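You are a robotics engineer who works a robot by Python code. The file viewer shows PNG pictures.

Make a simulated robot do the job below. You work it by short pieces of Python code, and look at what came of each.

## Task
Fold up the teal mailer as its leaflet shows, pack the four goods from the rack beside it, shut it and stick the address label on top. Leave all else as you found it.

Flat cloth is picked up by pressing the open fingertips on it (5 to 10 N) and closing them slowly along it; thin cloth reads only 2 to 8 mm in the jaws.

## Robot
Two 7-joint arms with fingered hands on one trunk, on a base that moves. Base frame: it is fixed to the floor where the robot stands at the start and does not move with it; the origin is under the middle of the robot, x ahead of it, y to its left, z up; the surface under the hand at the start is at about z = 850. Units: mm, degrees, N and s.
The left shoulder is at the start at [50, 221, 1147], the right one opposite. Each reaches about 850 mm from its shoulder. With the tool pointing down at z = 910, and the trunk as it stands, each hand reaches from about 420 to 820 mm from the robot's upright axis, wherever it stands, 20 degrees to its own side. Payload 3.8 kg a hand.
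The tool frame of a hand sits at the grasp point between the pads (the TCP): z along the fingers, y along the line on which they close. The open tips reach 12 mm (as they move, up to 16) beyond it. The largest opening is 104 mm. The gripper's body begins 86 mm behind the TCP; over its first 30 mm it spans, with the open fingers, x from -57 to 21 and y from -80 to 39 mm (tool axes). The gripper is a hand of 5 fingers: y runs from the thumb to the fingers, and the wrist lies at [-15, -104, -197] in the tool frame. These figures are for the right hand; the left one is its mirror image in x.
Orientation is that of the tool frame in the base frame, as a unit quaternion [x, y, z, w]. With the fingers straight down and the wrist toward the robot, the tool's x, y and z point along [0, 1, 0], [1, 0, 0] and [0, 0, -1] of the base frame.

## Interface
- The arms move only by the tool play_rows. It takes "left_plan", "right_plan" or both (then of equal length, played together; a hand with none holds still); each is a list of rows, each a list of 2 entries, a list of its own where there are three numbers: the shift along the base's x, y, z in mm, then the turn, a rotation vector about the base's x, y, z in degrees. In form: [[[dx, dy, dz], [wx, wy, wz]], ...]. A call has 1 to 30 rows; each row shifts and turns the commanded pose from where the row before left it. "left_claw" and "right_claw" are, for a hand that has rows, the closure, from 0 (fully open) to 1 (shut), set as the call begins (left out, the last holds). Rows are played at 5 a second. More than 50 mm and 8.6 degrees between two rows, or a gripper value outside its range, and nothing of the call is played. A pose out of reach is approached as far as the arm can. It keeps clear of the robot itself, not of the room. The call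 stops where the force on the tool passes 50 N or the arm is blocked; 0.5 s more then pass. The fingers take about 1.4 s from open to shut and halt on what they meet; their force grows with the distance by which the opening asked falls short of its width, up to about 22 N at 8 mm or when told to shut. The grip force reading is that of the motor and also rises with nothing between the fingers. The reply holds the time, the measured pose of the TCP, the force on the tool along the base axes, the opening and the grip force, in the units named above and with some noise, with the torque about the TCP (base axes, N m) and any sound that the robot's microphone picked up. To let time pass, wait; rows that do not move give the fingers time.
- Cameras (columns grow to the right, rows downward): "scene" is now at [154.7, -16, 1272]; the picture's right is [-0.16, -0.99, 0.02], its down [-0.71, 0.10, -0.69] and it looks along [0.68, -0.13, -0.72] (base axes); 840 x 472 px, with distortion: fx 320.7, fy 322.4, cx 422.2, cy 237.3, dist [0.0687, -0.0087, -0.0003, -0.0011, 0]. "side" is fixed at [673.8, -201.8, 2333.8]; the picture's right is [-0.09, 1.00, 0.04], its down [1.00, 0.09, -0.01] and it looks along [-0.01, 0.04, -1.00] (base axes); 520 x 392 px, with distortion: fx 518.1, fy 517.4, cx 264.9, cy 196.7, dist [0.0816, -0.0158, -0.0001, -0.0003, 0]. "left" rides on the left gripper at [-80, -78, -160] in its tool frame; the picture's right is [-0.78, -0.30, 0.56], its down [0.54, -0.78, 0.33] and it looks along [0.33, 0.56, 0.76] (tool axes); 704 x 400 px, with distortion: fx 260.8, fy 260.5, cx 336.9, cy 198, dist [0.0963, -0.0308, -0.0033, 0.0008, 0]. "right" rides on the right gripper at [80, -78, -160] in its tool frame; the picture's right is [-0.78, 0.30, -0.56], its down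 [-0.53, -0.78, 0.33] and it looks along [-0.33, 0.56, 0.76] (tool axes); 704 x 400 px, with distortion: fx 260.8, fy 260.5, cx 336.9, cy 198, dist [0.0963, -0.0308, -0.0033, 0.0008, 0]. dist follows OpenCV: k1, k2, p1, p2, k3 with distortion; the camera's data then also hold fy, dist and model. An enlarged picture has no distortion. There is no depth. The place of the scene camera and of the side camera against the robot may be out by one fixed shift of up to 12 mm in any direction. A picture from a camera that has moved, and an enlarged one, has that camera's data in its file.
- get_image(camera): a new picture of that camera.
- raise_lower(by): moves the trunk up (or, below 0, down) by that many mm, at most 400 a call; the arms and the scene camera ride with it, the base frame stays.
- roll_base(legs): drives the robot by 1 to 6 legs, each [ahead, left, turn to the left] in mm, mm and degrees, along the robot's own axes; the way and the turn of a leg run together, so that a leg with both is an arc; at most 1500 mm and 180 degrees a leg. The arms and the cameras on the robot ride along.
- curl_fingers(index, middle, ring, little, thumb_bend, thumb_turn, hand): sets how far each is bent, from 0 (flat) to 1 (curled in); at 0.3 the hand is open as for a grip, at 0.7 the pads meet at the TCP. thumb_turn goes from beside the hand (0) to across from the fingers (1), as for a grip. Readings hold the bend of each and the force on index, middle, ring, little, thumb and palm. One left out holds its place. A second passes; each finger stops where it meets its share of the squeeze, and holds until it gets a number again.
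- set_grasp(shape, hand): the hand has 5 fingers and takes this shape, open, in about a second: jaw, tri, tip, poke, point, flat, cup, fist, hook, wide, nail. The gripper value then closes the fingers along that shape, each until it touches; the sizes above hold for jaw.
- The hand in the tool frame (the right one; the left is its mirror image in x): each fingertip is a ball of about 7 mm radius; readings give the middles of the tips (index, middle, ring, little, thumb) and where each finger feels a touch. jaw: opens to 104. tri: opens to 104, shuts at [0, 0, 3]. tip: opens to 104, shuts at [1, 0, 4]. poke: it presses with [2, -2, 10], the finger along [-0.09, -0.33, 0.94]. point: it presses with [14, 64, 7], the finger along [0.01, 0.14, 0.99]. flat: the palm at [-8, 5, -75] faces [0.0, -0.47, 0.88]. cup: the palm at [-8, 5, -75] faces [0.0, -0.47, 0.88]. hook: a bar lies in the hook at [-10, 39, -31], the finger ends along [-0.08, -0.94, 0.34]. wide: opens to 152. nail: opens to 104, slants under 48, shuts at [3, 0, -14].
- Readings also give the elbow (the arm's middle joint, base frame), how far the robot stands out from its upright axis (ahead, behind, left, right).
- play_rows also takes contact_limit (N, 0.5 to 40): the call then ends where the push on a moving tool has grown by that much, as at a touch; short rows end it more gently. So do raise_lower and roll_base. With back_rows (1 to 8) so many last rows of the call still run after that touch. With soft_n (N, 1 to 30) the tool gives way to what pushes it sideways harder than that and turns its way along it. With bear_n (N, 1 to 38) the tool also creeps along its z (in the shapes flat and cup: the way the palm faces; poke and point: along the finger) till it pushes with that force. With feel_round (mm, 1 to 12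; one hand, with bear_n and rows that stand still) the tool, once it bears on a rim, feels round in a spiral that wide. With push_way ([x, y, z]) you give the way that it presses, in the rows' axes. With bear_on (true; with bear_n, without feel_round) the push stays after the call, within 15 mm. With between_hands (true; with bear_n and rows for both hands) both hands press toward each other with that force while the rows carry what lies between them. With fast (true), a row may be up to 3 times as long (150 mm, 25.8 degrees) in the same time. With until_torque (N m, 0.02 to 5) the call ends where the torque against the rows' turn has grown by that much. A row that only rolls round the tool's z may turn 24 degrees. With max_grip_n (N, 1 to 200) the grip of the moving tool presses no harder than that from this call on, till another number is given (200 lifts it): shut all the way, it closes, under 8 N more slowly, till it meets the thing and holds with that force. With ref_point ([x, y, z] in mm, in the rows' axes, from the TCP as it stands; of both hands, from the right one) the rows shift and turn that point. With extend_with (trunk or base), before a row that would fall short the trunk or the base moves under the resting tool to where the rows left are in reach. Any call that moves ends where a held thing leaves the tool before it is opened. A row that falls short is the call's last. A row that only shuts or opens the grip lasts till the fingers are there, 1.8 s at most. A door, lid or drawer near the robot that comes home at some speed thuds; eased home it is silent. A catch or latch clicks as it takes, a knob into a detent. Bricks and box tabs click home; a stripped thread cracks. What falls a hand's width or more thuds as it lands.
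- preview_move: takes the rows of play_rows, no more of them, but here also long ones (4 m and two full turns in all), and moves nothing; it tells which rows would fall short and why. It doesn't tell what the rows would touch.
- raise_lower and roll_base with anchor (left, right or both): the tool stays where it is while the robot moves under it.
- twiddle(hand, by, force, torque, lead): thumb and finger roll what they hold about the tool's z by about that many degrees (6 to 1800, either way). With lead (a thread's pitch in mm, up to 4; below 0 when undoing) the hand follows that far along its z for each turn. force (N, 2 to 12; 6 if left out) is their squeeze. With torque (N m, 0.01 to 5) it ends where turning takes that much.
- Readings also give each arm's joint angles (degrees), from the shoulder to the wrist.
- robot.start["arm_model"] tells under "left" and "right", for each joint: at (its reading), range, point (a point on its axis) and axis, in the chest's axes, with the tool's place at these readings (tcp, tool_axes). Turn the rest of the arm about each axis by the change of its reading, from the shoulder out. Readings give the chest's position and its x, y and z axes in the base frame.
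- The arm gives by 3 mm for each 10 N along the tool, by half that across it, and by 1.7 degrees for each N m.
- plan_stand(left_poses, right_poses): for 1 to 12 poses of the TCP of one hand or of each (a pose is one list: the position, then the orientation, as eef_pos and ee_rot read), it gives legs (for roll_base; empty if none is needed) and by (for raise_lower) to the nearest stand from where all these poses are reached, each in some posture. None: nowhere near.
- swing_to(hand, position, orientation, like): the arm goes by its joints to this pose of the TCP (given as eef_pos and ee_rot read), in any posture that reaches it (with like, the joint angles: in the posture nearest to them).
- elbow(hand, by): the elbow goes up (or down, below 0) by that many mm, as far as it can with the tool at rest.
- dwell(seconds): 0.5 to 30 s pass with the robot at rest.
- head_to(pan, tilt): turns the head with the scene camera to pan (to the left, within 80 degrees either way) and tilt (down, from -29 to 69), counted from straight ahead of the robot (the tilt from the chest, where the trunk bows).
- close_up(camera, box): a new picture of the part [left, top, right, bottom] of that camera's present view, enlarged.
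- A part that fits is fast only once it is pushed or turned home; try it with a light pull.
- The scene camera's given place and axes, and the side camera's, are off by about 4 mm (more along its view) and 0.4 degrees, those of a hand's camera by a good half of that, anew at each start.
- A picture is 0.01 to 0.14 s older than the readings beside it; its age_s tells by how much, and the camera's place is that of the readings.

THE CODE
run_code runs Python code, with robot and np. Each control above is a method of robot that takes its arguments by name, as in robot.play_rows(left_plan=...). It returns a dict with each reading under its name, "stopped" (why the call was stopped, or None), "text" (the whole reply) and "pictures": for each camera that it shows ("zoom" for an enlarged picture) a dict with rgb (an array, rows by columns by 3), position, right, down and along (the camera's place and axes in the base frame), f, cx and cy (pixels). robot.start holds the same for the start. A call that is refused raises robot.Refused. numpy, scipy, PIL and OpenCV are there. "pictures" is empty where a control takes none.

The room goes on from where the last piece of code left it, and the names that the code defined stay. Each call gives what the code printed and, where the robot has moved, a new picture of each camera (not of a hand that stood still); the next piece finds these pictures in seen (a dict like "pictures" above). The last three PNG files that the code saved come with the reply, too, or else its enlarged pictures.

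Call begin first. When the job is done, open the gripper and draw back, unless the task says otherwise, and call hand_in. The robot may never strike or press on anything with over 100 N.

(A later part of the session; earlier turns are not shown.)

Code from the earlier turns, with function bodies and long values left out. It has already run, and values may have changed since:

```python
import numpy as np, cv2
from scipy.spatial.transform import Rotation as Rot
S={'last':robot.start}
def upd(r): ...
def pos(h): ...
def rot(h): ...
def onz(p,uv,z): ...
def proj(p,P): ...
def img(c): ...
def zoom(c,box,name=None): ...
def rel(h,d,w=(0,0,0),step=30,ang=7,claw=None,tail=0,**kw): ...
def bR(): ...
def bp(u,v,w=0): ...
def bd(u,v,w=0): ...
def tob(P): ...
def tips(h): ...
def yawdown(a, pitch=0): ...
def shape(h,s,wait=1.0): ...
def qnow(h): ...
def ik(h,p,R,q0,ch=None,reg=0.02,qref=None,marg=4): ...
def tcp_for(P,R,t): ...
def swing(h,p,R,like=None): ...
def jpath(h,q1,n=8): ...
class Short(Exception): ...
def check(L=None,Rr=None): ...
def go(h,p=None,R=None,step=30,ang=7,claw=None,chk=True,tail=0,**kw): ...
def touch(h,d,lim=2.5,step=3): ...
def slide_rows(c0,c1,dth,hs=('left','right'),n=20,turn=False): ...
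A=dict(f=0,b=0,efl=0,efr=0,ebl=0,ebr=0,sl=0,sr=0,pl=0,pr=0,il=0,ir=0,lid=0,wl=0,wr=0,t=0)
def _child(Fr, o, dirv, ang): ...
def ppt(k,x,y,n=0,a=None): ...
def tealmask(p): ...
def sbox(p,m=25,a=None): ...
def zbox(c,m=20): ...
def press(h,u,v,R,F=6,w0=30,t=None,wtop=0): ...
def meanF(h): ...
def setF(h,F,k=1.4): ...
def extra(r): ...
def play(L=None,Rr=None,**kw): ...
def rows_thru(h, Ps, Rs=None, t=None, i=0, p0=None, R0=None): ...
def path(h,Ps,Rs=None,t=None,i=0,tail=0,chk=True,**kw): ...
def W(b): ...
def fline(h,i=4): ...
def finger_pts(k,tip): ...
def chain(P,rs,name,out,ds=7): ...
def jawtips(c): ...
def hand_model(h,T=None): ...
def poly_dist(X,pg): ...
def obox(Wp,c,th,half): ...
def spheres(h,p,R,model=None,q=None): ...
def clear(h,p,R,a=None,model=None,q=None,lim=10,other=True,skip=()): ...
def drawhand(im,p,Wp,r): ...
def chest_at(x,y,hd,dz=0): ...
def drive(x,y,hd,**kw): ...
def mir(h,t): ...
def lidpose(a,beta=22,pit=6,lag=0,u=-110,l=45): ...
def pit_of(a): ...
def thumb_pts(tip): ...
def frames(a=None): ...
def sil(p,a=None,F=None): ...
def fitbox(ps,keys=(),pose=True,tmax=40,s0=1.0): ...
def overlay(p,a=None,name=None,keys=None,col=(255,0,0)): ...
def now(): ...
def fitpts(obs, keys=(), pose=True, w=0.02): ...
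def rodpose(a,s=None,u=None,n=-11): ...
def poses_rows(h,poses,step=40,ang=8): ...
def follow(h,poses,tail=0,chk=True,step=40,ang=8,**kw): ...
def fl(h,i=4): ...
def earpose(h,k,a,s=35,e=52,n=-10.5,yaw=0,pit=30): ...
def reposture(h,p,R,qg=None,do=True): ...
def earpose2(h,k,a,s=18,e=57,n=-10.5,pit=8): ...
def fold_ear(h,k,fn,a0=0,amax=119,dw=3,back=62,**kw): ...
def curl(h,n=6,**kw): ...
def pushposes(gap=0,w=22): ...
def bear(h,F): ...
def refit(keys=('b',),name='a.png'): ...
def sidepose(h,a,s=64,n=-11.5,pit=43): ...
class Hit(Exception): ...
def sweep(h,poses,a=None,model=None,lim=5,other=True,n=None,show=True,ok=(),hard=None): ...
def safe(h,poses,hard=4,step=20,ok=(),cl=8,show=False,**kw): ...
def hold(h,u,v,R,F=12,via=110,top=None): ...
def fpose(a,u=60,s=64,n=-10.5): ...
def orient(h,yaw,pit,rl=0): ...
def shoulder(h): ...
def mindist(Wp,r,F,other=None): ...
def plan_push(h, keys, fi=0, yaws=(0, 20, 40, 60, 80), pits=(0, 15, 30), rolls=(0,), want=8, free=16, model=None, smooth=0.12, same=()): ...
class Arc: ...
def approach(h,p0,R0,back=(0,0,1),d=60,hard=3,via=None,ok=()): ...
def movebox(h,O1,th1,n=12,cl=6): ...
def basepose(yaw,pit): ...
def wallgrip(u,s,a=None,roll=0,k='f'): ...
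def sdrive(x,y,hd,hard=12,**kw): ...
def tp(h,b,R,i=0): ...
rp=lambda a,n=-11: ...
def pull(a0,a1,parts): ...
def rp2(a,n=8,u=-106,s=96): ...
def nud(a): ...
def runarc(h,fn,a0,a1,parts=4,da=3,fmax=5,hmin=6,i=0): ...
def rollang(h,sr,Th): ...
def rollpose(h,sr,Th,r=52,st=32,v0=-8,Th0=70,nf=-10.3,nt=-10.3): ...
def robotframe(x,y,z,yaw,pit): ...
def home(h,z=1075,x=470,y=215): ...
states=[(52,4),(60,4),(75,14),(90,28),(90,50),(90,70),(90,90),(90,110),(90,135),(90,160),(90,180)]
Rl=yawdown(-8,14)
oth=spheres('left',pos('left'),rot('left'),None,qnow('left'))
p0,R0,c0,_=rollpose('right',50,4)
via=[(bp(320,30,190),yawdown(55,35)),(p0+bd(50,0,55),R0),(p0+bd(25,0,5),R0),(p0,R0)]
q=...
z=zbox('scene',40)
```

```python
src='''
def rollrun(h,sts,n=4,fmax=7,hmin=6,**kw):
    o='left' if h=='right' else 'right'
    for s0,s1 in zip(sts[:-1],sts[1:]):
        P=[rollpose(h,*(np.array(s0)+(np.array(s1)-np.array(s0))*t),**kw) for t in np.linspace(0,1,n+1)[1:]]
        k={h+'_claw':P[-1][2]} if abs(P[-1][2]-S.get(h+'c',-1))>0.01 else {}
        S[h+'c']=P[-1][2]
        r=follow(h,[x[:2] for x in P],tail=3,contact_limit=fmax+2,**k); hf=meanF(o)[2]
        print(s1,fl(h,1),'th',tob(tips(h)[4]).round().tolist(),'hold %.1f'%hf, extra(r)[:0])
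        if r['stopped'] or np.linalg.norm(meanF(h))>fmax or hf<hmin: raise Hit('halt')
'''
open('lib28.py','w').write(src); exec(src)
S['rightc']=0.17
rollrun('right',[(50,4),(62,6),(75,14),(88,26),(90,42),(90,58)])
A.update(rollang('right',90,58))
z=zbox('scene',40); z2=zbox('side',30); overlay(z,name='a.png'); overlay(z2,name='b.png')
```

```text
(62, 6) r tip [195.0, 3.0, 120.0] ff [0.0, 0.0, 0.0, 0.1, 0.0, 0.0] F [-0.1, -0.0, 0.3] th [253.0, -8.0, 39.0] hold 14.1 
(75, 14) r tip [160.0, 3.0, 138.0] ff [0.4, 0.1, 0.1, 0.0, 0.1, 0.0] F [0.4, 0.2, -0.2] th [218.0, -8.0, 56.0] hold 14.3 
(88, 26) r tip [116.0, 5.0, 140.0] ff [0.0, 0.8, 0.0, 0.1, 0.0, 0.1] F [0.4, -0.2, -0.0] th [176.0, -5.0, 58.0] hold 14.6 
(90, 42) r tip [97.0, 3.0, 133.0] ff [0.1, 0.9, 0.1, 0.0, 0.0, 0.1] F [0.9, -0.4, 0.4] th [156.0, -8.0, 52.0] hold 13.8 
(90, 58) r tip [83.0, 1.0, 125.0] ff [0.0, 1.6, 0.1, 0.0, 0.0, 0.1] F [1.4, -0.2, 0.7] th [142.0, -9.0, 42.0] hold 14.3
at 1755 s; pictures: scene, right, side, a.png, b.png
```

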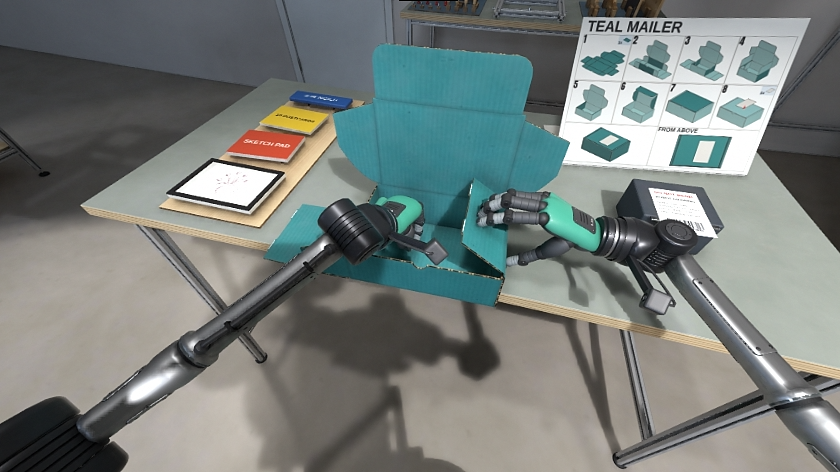

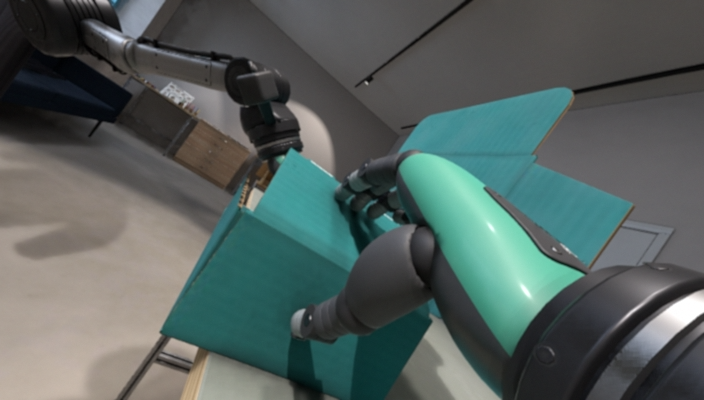

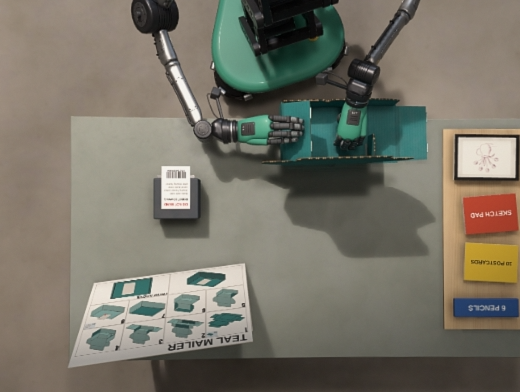

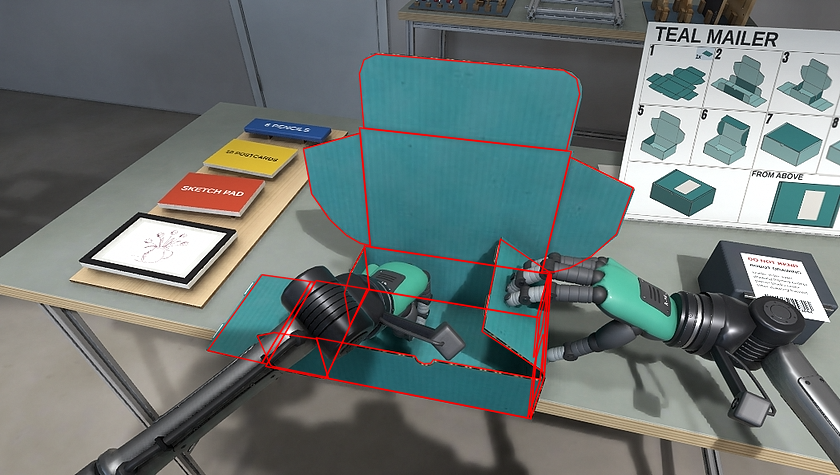

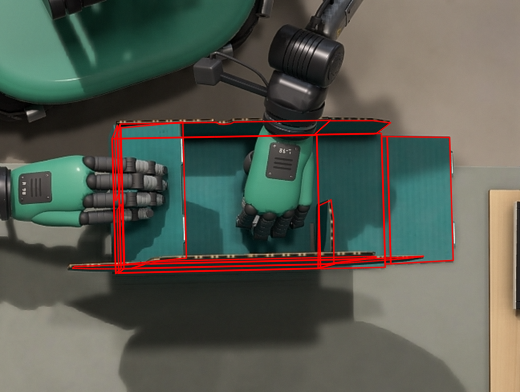

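```python
rollrun('right',[(90,58),(90,70),(90,80),(90,90),(90,100),(90,110),(90,120)],n=3)
A.update(rollang('right',90,120))
z=zbox('scene',40); z2=zbox('side',30); overlay(z,name='a.png'); overlay(z2,name='b.png')
```

```text
(90, 70) r tip [78.0, 4.0, 116.0] ff [0.1, 1.4, 0.1, 0.0, 2.9, 0.0] F [3.3, -0.6, 2.6] th [137.0, -7.0, 33.0] hold 13.8 
(90, 80) r tip [74.0, 3.0, 105.0] ff [1.6, 0.3, 0.1, 0.0, 4.6, 0.0] F [5.0, 0.1, 4.6] th [138.0, -7.0, 31.0] hold 13.3 
(90, 90) r tip [66.0, 2.0, 98.0] ff [1.8, 0.0, 0.1, 0.0, 5.9, 0.0] F [6.8, 0.6, 4.9] th [137.0, -9.0, 30.0] hold 15.1 
Traceback (most recent call last):
  File "code153", line 1, in <module>
    rollrun('right',[(90,58),(90,70),(90,80),(90,90),(90,100),(90,110),(90,120)],n=3)
    ~~~~~~~^^^^^^^^^^^^^^^^^^^^^^^^^^^^^^^^^^^^^^^^^^^^^^^^^^^^^^^^^^^^^^^^^^^^^^^^^^
Hit: halt
at 1760 s; pictures: scene, right, side
```

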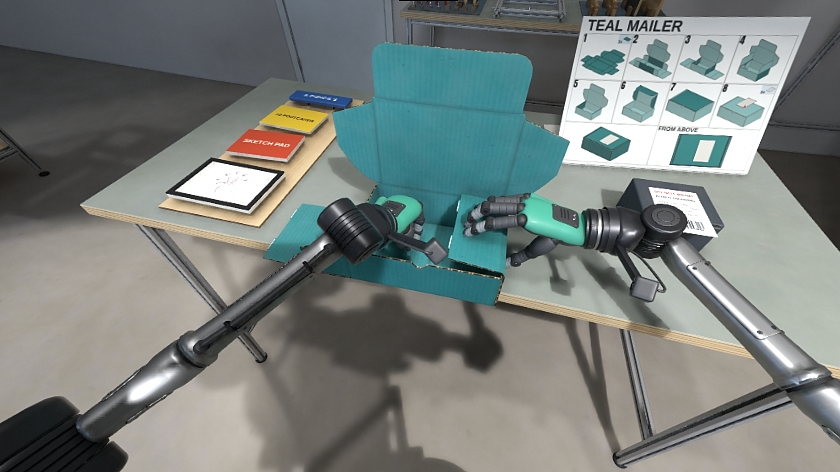

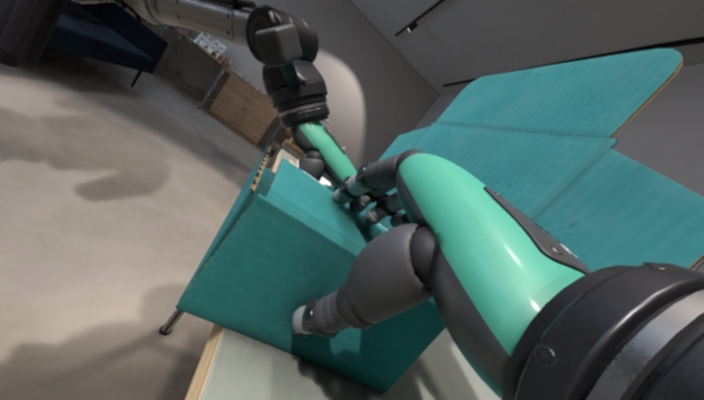

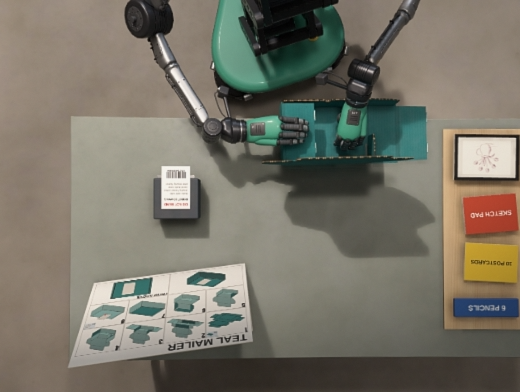

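```python
rollrun('right',[(90,90),(90,100),(90,110),(90,120)],n=3,nt=-12.8,fmax=8)
A.update(rollang('right',90,120))
z=zbox('scene',40); z2=zbox('side',30); overlay(z,name='a.png'); overlay(z2,name='b.png')
```

```text
(90, 100) r tip [61.0, 3.0, 88.0] ff [1.6, 0.0, 0.0, 0.0, 2.4, 0.0] F [3.2, 0.5, 3.1] th [136.0, -8.0, 28.0] hold 14.7 
(90, 110) r tip [66.0, 3.0, 77.0] ff [1.4, 0.2, 0.3, 0.1, 2.2, 0.1] F [-0.1, 0.0, 1.1] th [137.0, -9.0, 30.0] hold 14.2 
(90, 120) r tip [71.0, 4.0, 67.0] ff [0.9, 0.1, 0.5, 0.0, 1.9, 0.0] F [0.8, -0.6, 0.4] th [137.0, -7.0, 32.0] hold 14.9
at 1765 s; pictures: scene, right, side, a.png, b.png
```

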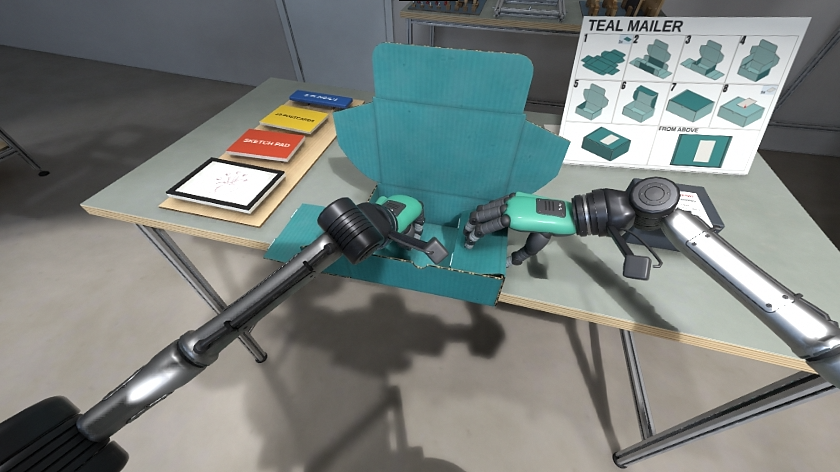

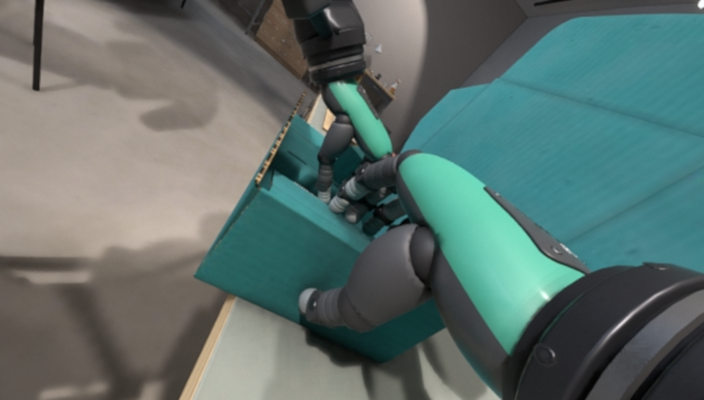

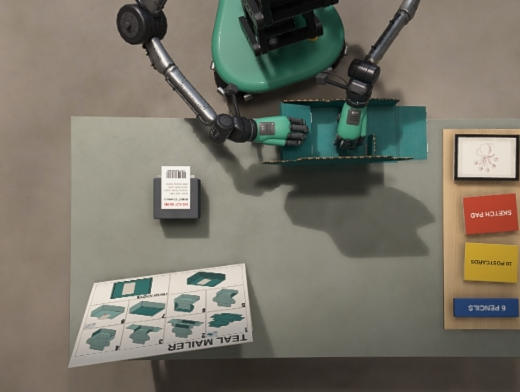

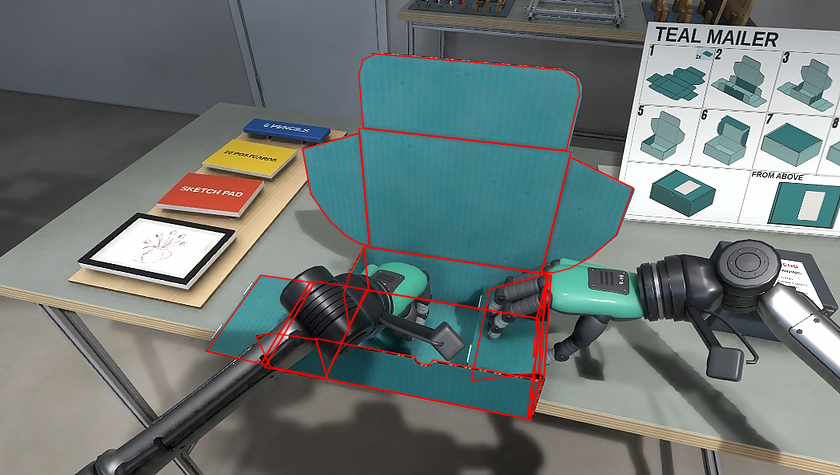

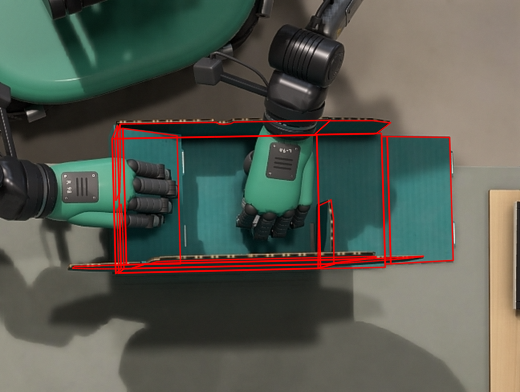

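```python
rollrun('right',[(90,120),(90,130),(90,140),(90,150),(90,158),(90,166)],n=3,nt=-12.3,fmax=8)
A.update(rollang('right',90,166))
z=zbox('scene',40); overlay(z,name='a.png')
print(S['last']['right_grip_width'])
```

```text
(90, 130) r tip [73.0, 2.0, 58.0] ff [1.4, 0.0, 0.0, 0.0, 2.0, 0.1] F [2.2, 0.7, 2.0] th [137.0, -10.0, 31.0] hold 13.8 
(90, 140) r tip [78.0, 4.0, 50.0] ff [1.4, 0.2, 0.0, 0.0, 0.8, 0.0] F [1.0, -0.1, 2.1] th [137.0, -8.0, 33.0] hold 13.1 
(90, 150) r tip [86.0, 3.0, 41.0] ff [1.7, 0.1, 0.1, 0.1, 0.8, 0.1] F [1.4, 0.3, 2.6] th [138.0, -8.0, 29.0] hold 13.2 
(90, 158) r tip [89.0, 3.0, 37.0] ff [1.5, 0.1, 0.0, 0.1, 0.4, 0.1] F [0.6, 0.4, 0.4] th [139.0, -8.0, 32.0] hold 13.9 
(90, 166) r tip [98.0, 3.0, 34.0] ff [1.7, 0.0, 0.0, 0.1, 1.1, 0.0] F [1.6, 0.6, 0.5] th [137.0, -8.0, 33.0] hold 13.8 
26.5
at 1774 s; pictures: scene, right, side, a.png
```

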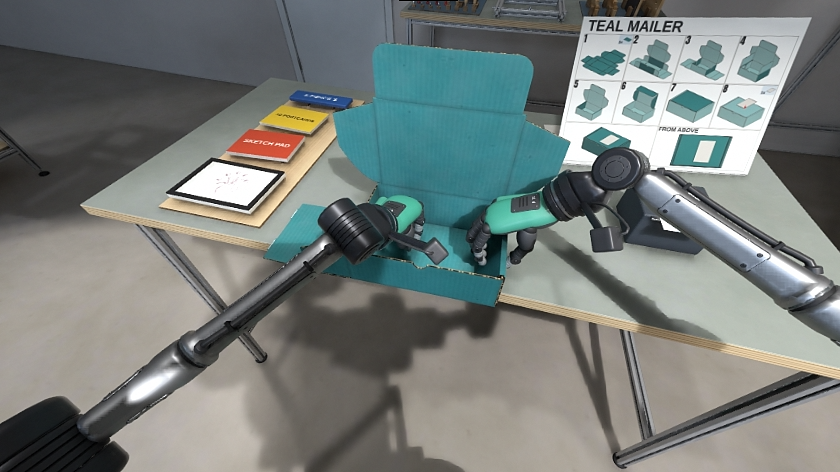

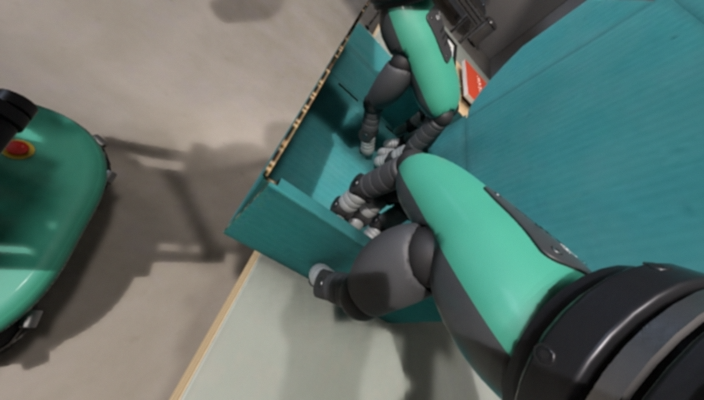

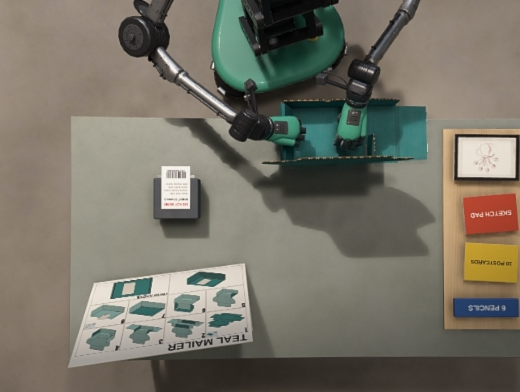

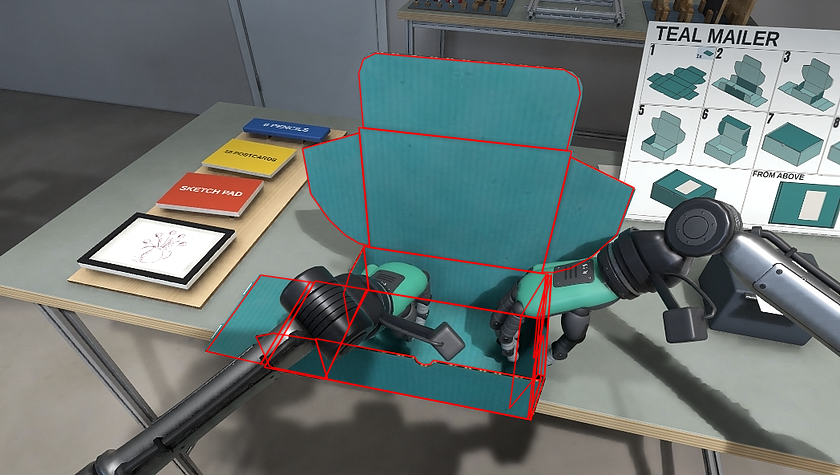

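```python
rollrun('right',[(90,166),(90,173),(90,180)],n=3,nt=-11.5,fmax=9)
print(S['last']['right_grip_width'],S['last']['right_gripper_force']); print(S['last']['text'][-700:])
A.update(rollang('right',90,180))
p=img('left'); uv=proj(p,[bp(118,-60,0),bp(118,60,0),bp(118,0,80)]); print(uv)
z=zoom('left',[max(0,uv[:,0].min()-40),max(0,uv[:,1].min()-30),min(704,uv[:,0].max()+40),min(400,uv[:,1].max()+40)],'a.png')
```

```text
(90, 173) r tip [100.0, 2.0, 32.0] ff [6.8, 1.9, 0.2, 0.0, 6.5, 0.0] F [-1.8, -0.4, 3.4] th [136.0, -8.0, 33.0] hold 13.1 
(90, 180) r tip [101.0, 1.0, 33.0] ff [10.2, 4.5, 1.7, 0.1, 7.2, 0.0] F [-6.9, -0.5, 5.4] th [136.0, -9.0, 36.0] hold 14.2 
22.7 12.0
ertips: [[5.2, 17.3, 4.0], [-10.1, 18.4, 2.7], [-27.0, 18.0, -0.5], [-42.7, 14.6, -11.4], [-0.3, -16.4, 1.7]]
right_touch: [[4.8, 14.4, 4.8], [-11.2, 13.4, 4.5], [-27.1, 13.3, 2.2], -, [0.5, -10.8, 1.9]]
right_joint angles: [42.8, 48.7, -40.2, 102.9, 80.3, -73.9, -37.7]
right_elbow: [308.9, -461.0, 1041.3]
right joints allow a turn about the tool's z of: [180.0, -150.0]
trunk travel left (down, up): [-268.0, 189.0]
robot x, y, heading: [-27.1, -140.1, 23.3]
stands out: [589.0, 388.0, 380.0, 507.0]
chest position: [-30.9, -141.2, 1195.1]
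chest axes: [[0.9148, 0.393, -0.0933], [-0.3948, 0.9188, -0.001], [0.0853, 0.0378, 0.9956]]
head pan, tilt: [-3.9, 42.0]
stops so far: 1, the hardest at 53 N
[[735.32839163 180.79589312]
 [499.86519785  92.20052711]
 [568.49812273 -29.76437704]]
at 1777 s; pictures: scene, right, side, a.png
```

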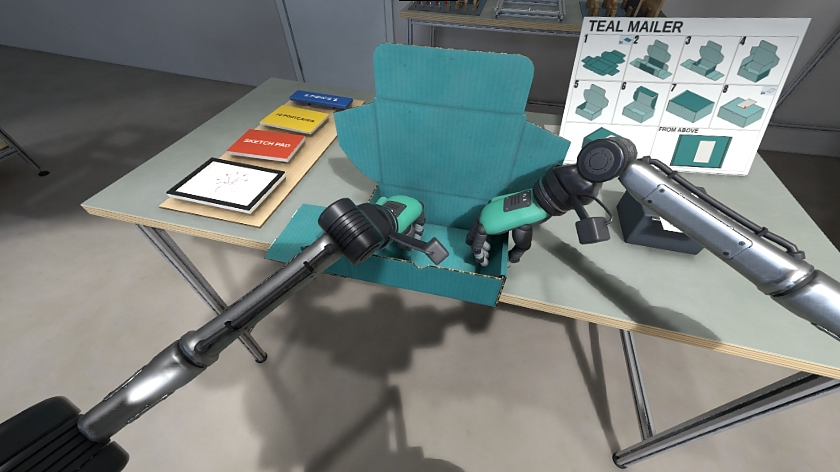

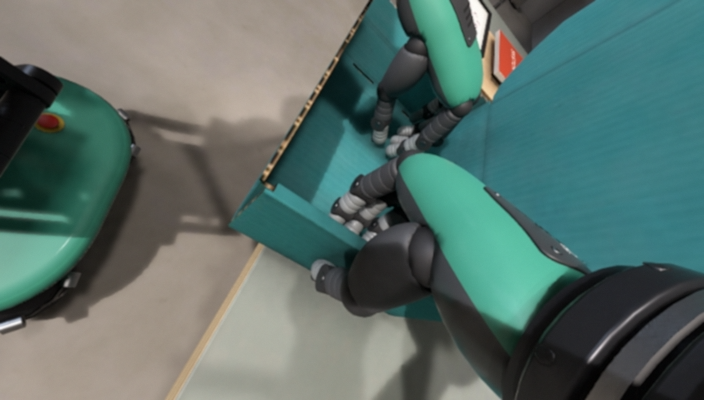

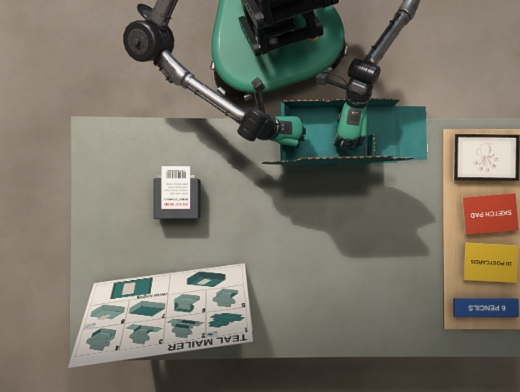

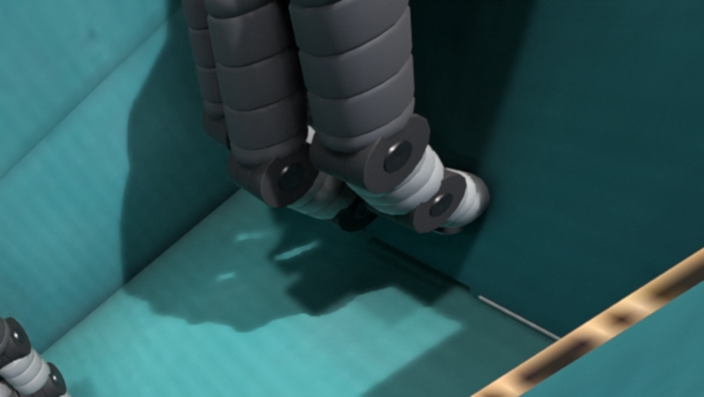

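```python
def rep(h,r=None):
    r=r or S['last']; T=tob(tips(h)); print('idx',T[0].round(1),'mid',T[1].round(1),'th',T[4].round(1),'ff',r[h+'_finger forces'],'F',(meanF(h)@bR()).round(1),'w',r[h+'_grip_width'],'gf',r[h+'_gripper_force'],'|',extra(r)[:200])
r=rel('right',bd(-1.8,0,1.5),tail=4); rep('right')
r=rel('right',[0,0,0],claw=0.95,max_grip_n=18,tail=6); rep('right'); print(fl('left'))
z=zoom('left',[460,10,704,220],'a.png')
```

```text
idx [102.9 -14.3  31.1] mid [101.    1.2  32.6] th [135.7  -8.6  35.7] ff [8.8, 3.7, 1.4, 0.0, 8.4, 0.0] F [-3.9 -1.9  4.7] w 22.6 gf 12.1 | left_mean force: [-0.28, -0.63, 13.0] / left_still pressing with: 14 / left_touch: [-, -, -, -, [-2.9, -12.8, 11.5]] / right_mean force: [-2.31, 3.68, 4.68] / right_touch: [[5.3, 13.1, 4.5], [-10.4, 1
idx [102.4 -14.6  31.9] mid [101.2   1.2  32.5] th [135.9  -8.6  35.6] ff [11.1, 4.9, 2.2, 0.0, 13.7, 0.1] F [-3.  -1.6  4.3] w 21.9 gf 18.1 | left_mean force: [-0.09, -0.22, 13.15] / left_still pressing with: 14 / left_touch: [-, -, -, -, [-2.6, -12.7, 11.1]] / right_mean force: [-1.88, 2.81, 4.3] / right_touch: [[5.8, 12.7, 5.2], [-11.7, 1
l tip [-36.0, 11.0, 8.0] ff [0.0, 0.0, 0.1, 0.0, 13.4, 0.0] F [0.2, -0.1, 13.2]
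at 1779 s; pictures: scene, side, a.png
```

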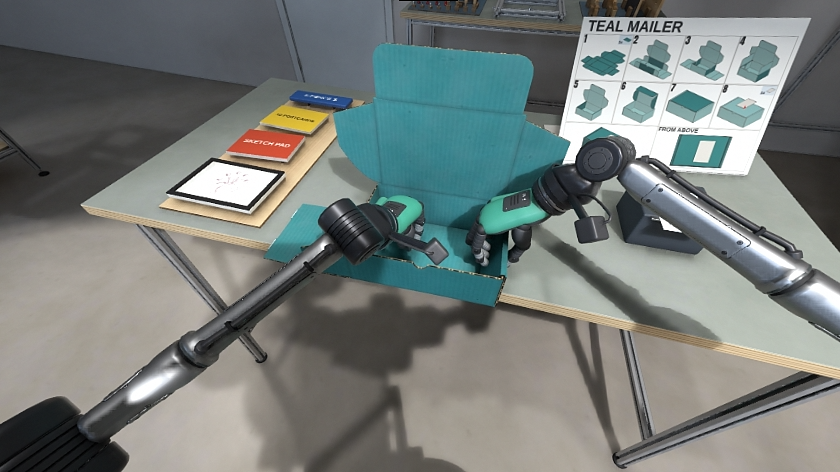

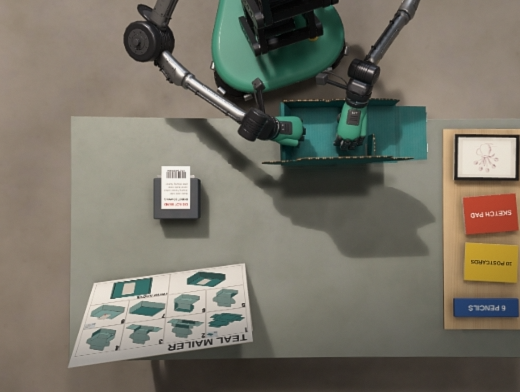

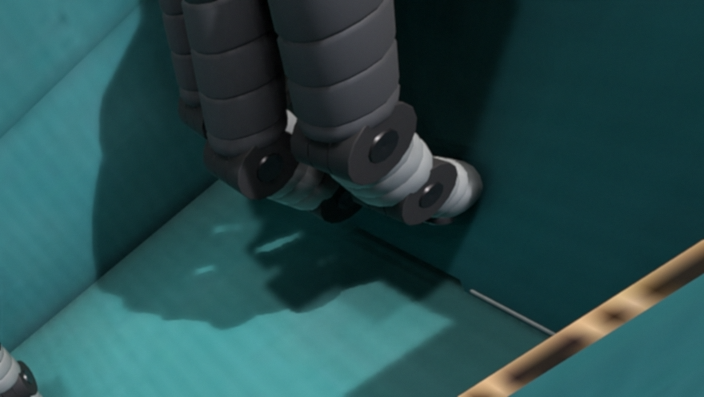

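```python
for uv in [(472,291),(553,334),(360,232),(460,284)]:
    print(tob(onz(z,uv,854)[0]).round(1))
z3=zoom('left',[590,85,680,140],'a.png')
p=img('right'); uv=proj(p,[bp(122,-80,80)]); print(uv)
z4=zoom('right',[230,150,350,240],'b.png')
p=img('scene'); uv=proj(p,[bp(122,-60,60)])[0]
z5=zoom('scene',[uv[0]-60,uv[1]-45,uv[0]+45,uv[1]+30],'c.png')
```

```text
[ 98.2 -21.4   1. ]
[ 98.1 -41.7   1. ]
[98.3 17.   1. ]
[ 98.4 -17.8   1. ]
[[262.87324247 171.71268698]]
at 1779 s; pictures: a.png, b.png, c.png
```

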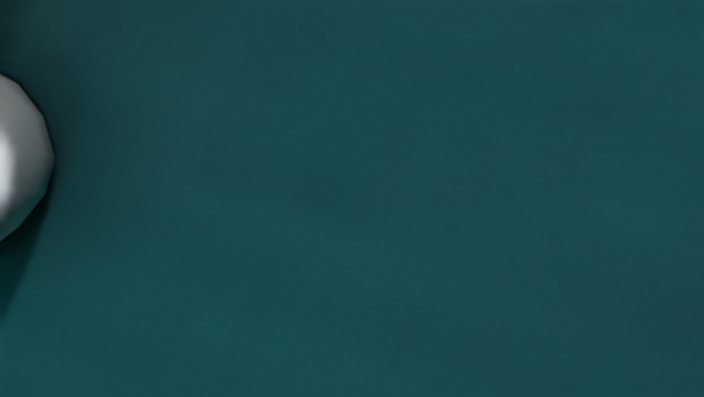

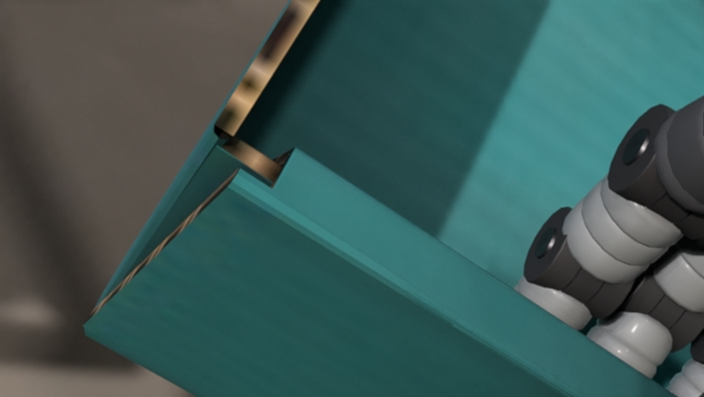

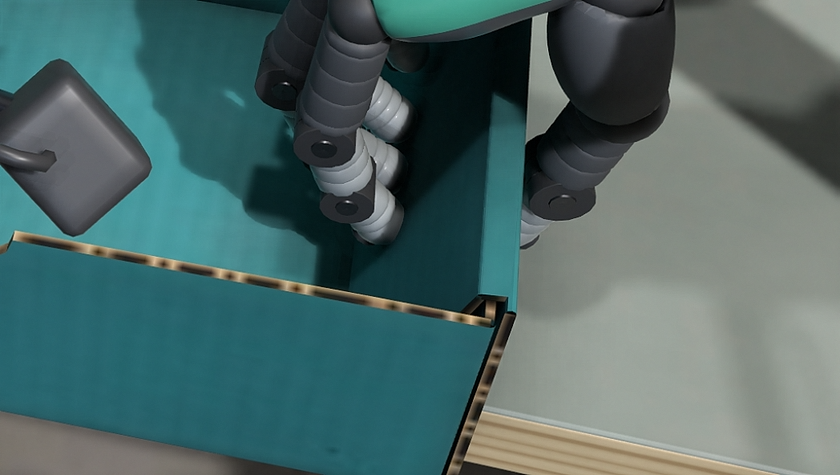

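```python
def tiltabout(h,P,deg,dp=(0,0,0),tail=4,**kw):
    sg=1 if h=='right' else -1
    Rz=Rot.from_rotvec(bd(0,sg,0)*deg,degrees=True); p=P+Rz.apply(pos(h)-P)+bd(*dp)
    return follow(h,[(p,Rz*rot(h))],tail=tail,ang=2,**kw)
# sign check: fingers must rise
P=tips('right')[4]; print((Rot.from_rotvec(bd(0,1,0)*3,degrees=True).apply(tips('right')[1]-P)-(tips('right')[1]-P)).round(2))
for i in range(3):
    r=tiltabout('right',tips('right')[4],3,dp=(0,0.5,0.5)); T=tob(tips('right'))
    print('mid',T[1].round(1),'th',T[4].round(1),r['right_finger forces'],(meanF('right')@bR()).round(1),r['right_grip_width'],fl('left'))
    if r['right_grip_width']<16: break
z=zoom('left',[460,10,704,220],'a.png')
```

```text
[-0.01  0.11  1.82]
mid [102.4   2.6  33. ] th [136.6  -7.1  33.6] [10.3, 4.2, 2.3, 0.0, 13.0, 0.1] [-3.2 -2.   1.6] 21.8 l tip [-36.0, 11.0, 8.0] ff [0.1, 0.0, 0.1, 0.0, 13.6, 0.0] F [0.5, -0.1, 13.5]
mid [103.    2.1  32.3] th [137.   -7.   32.9] [9.4, 4.5, 2.3, 0.1, 13.4, 0.0] [-2.8 -2.4  1.8] 21.2 l tip [-36.0, 11.0, 8.0] ff [0.0, 0.0, 0.1, 0.0, 13.6, 0.0] F [0.3, -0.4, 13.5]
mid [106.1   3.1  33.8] th [136.1  -7.5  32.4] [8.7, 4.5, 2.0, 0.5, 14.1, 0.1] [-1.9 -2.3  0.1] 18.1 l tip [-36.0, 9.0, 10.0] ff [0.1, 0.0, 0.0, 0.0, 13.0, 0.0] F [0.1, -0.6, 14.3]
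at 1784 s; pictures: scene, right, side, a.png
```

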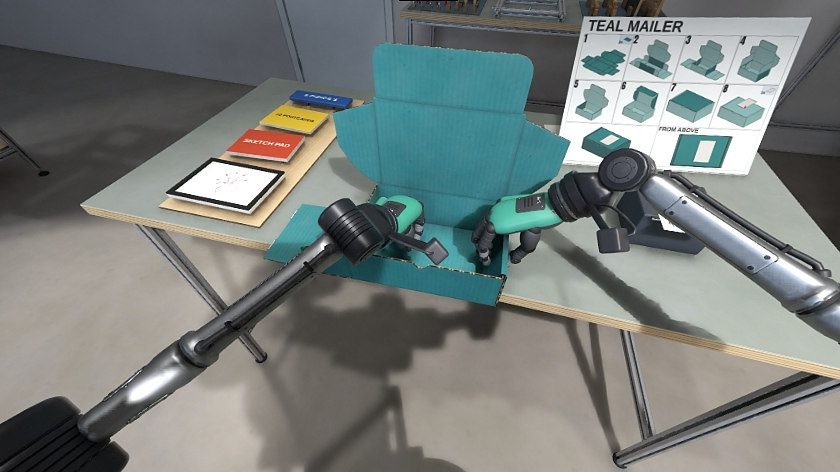

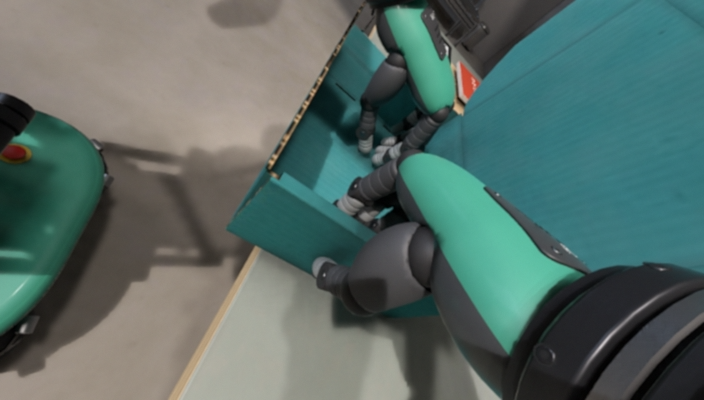

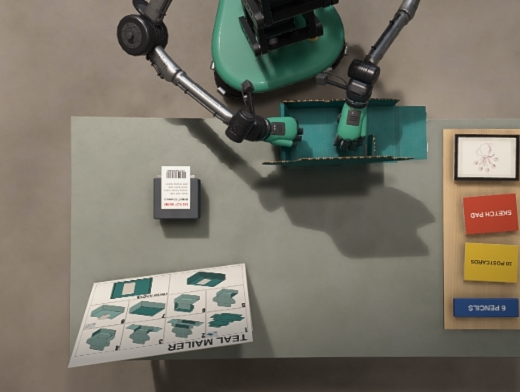

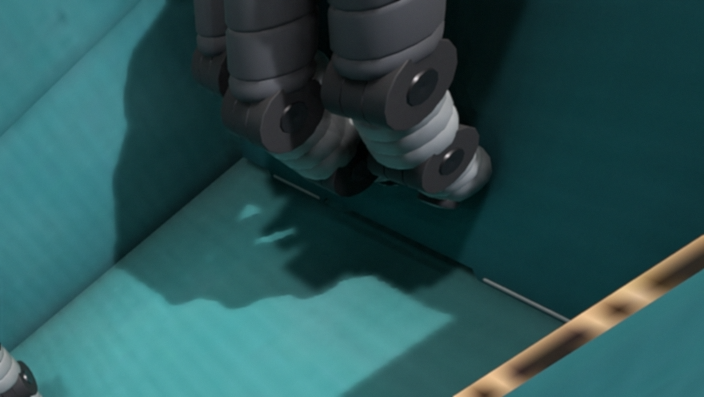

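```python
for i in range(3):
    r=tiltabout('right',tips('right')[4],2,dp=(0,0.5,0.5)); T=tob(tips('right'))
    print('mid',T[1].round(1),'th',T[4].round(1),r['right_finger forces'],(meanF('right')@bR()).round(1),r['right_grip_width'],fl('left'))
    if r['right_grip_width']<14 or 'click' in r['text']: break
print([l for l in r['text'].split('\n') if 'click' in l or 'sound' in l])
z=zoom('left',[460,10,704,220],'a.png')
```

```text
mid [106.8   4.3  35.1] th [136.8  -6.2  32.6] [7.1, 3.8, 1.5, 1.5, 14.1, 0.0] [-1.  -2.3  0.1] 16.6 l tip [-35.0, 11.0, 9.0] ff [0.0, 0.0, 0.1, 0.0, 14.7, 0.0] F [0.0, 0.2, 13.6]
mid [108.1   6.6  36.5] th [136.7  -4.   33. ] [6.5, 3.4, 1.2, 1.7, 14.6, 0.1] [ 0.3 -2.1  0.2] 16.5 l tip [-36.0, 12.0, 10.0] ff [0.0, 0.0, 0.0, 0.0, 14.9, 0.1] F [0.5, 0.5, 13.3]
mid [107.6   5.7  41. ] th [135.6  -4.4  35.9] [6.0, 3.1, 0.7, 2.6, 13.2, 0.1] [-0.3 -1.  -0.7] 16.2 l tip [-36.0, 13.0, 10.0] ff [0.0, 0.1, 0.1, 0.1, 15.8, 0.0] F [-0.3, 0.1, 15.4]
[]
at 1788 s; pictures: scene, right, side, a.png
```

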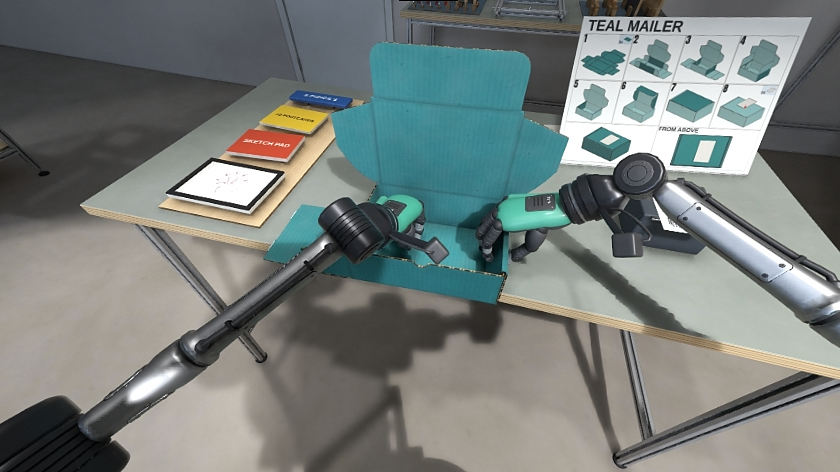

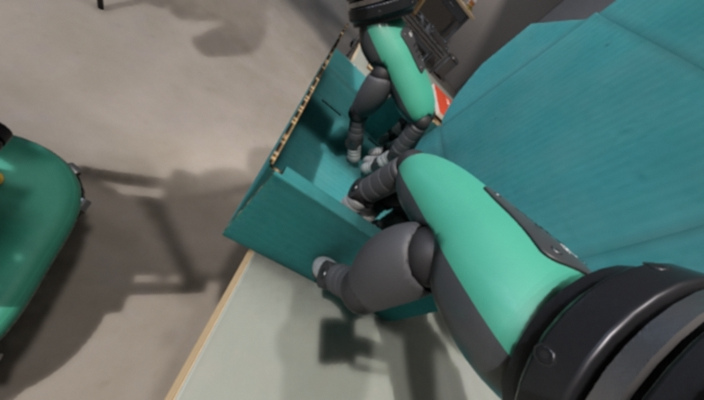

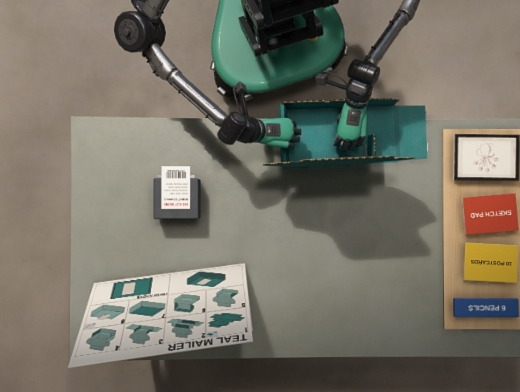

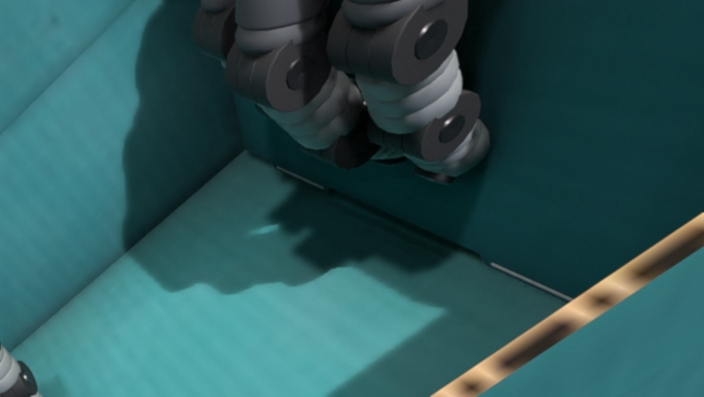

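```python
for uv in [(492,264),(570,298),(280,169),(323,187)]:
    print(tob(onz(z,uv,857)[0]).round(1))
r=rel('right',bd(0,-1,-2.5),tail=4); T=tob(tips('right'))
print('mid',T[1].round(1),'th',T[4].round(1),r['right_finger forces'],(meanF('right')@bR()).round(1),r['right_grip_width'],fl('left'))
r=rel('right',[0,0,0],claw=1.0,max_grip_n=200,tail=6); T=tob(tips('right'))
print('mid',T[1].round(1),'th',T[4].round(1),r['right_finger forces'],(meanF('right')@bR()).round(1),r['right_grip_width'],r['right_gripper_force'],fl('left'))
z=zoom('left',[500,70,680,190],'a.png')
p=img('scene'); uv=proj(p,[bp(122,-60,60)])[0]
z5=zoom('scene',[uv[0]-60,uv[1]-45,uv[0]+45,uv[1]+30],'c.png')
```

```text
[106.9 -19.5   4. ]
[107.4 -37.9   4. ]
[105.6  63.7   4. ]
[106.3  41.5   4. ]
mid [108.4   5.1  38.6] th [136.5  -5.   33.4] [5.8, 2.9, 0.6, 2.0, 14.7, 0.1] [ 2.2 -0.4 -0.1] 15.4 l tip [-35.0, 14.0, 10.0] ff [0.0, 0.1, 0.0, 0.0, 13.4, 0.1] F [-0.8, 0.9, 13.4]
mid [110.7   6.2  38.6] th [136.7  -3.8  33.8] [8.2, 3.9, 0.9, 2.2, 18.6, 0.0] [ 2.7 -0.6  0.1] 13.0 22.4 l tip [-35.0, 14.0, 10.0] ff [0.0, 0.0, 0.0, 0.1, 13.5, 0.1] F [-0.9, 0.8, 13.3]
at 1791 s; pictures: scene, right, side, a.png, c.png
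```

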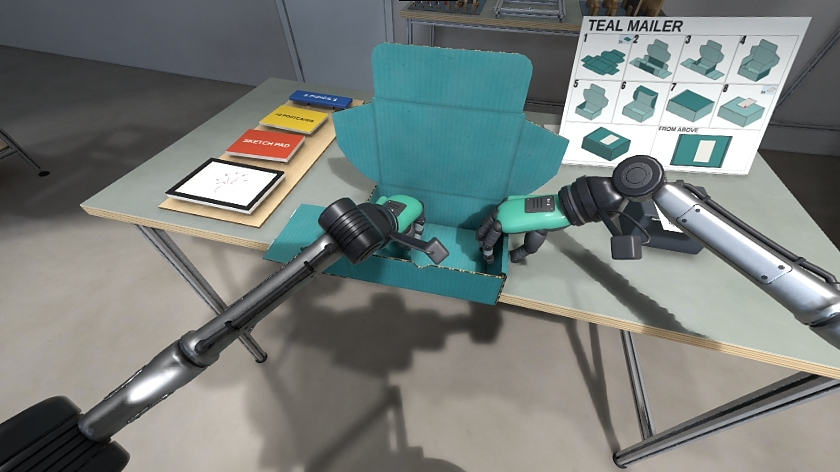

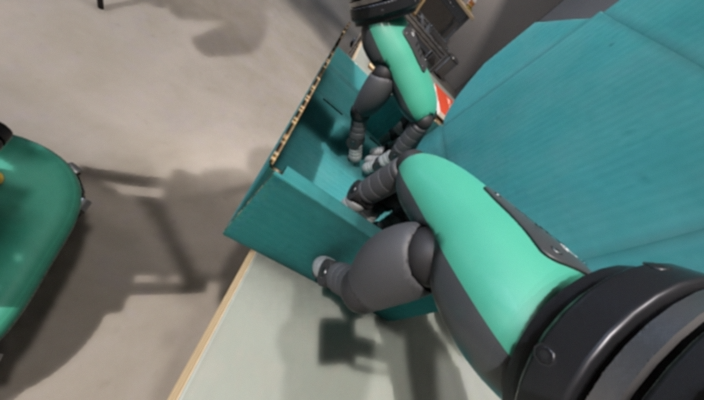

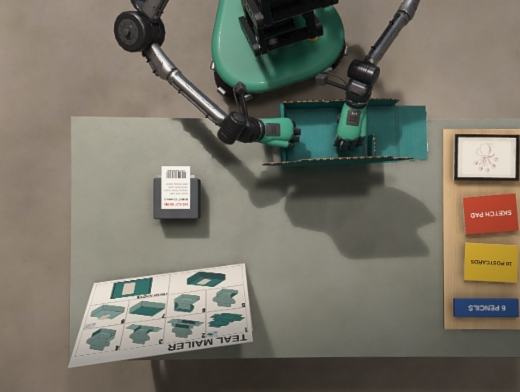

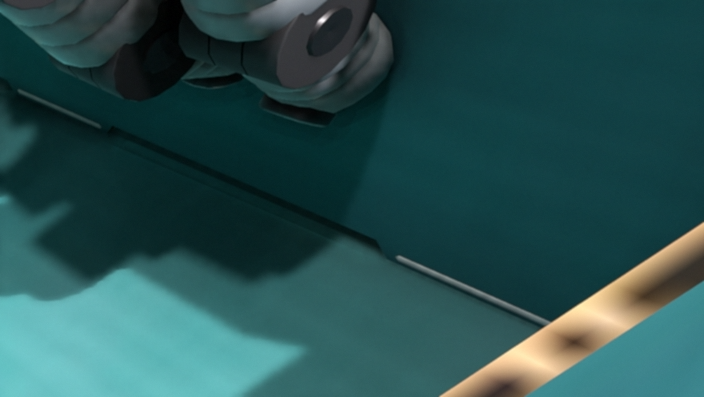

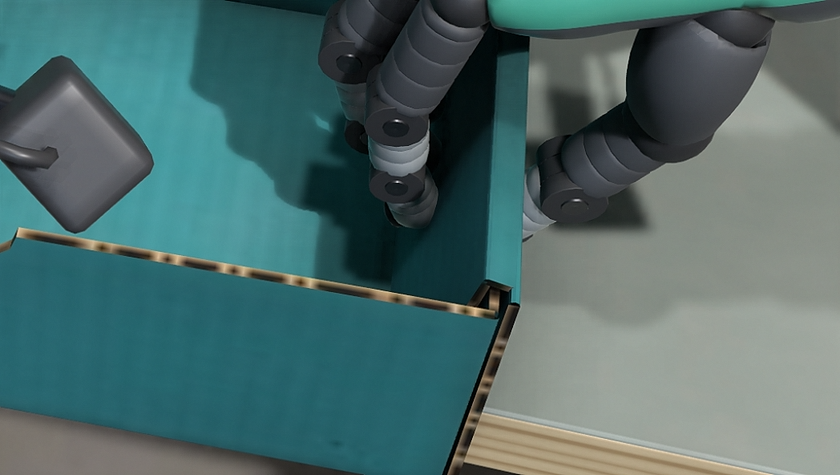

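```python
for i in range(3):
    r=rel('right',bd(1.5,0,0.2),tail=4); T=tob(tips('right'))
    print('mid',T[1].round(1),'th',T[4].round(1),r['right_finger forces'],(meanF('right')@bR()).round(1),r['right_grip_width'],fl('left'))
    if 'click' in r['text'] or abs((meanF('right')@bR())[0])>6: break
z=zoom('left',[500,70,680,190],'a.png')
```

```text
mid [111.4   6.3  38.5] th [137.4  -3.7  33.7] [8.7, 4.4, 0.8, 2.9, 17.1, 0.0] [ 0.3 -1.2  0.2] 12.8 l tip [-35.0, 14.0, 10.0] ff [0.0, 0.0, 0.0, 0.0, 13.0, 0.1] F [-0.1, 1.1, 13.5]
mid [111.9   6.   38.6] th [136.1  -4.   34.4] [9.5, 4.6, 1.0, 3.2, 16.0, 0.1] [-2.1 -0.4 -0.3] 12.8 l tip [-35.0, 14.0, 10.0] ff [0.1, 0.0, 0.1, 0.0, 12.8, 0.1] F [-0.1, 0.3, 12.4]
mid [113.3   4.9  39.2] th [137.7  -5.6  35. ] [9.0, 5.1, 1.7, 3.0, 16.0, 0.0] [-3.4 -0.4 -0.2] 12.0 l tip [-34.0, 13.0, 10.0] ff [0.0, 0.0, 0.1, 0.0, 13.9, 0.1] F [-0.1, 0.2, 13.9]
at 1795 s; pictures: scene, side, a.png
```

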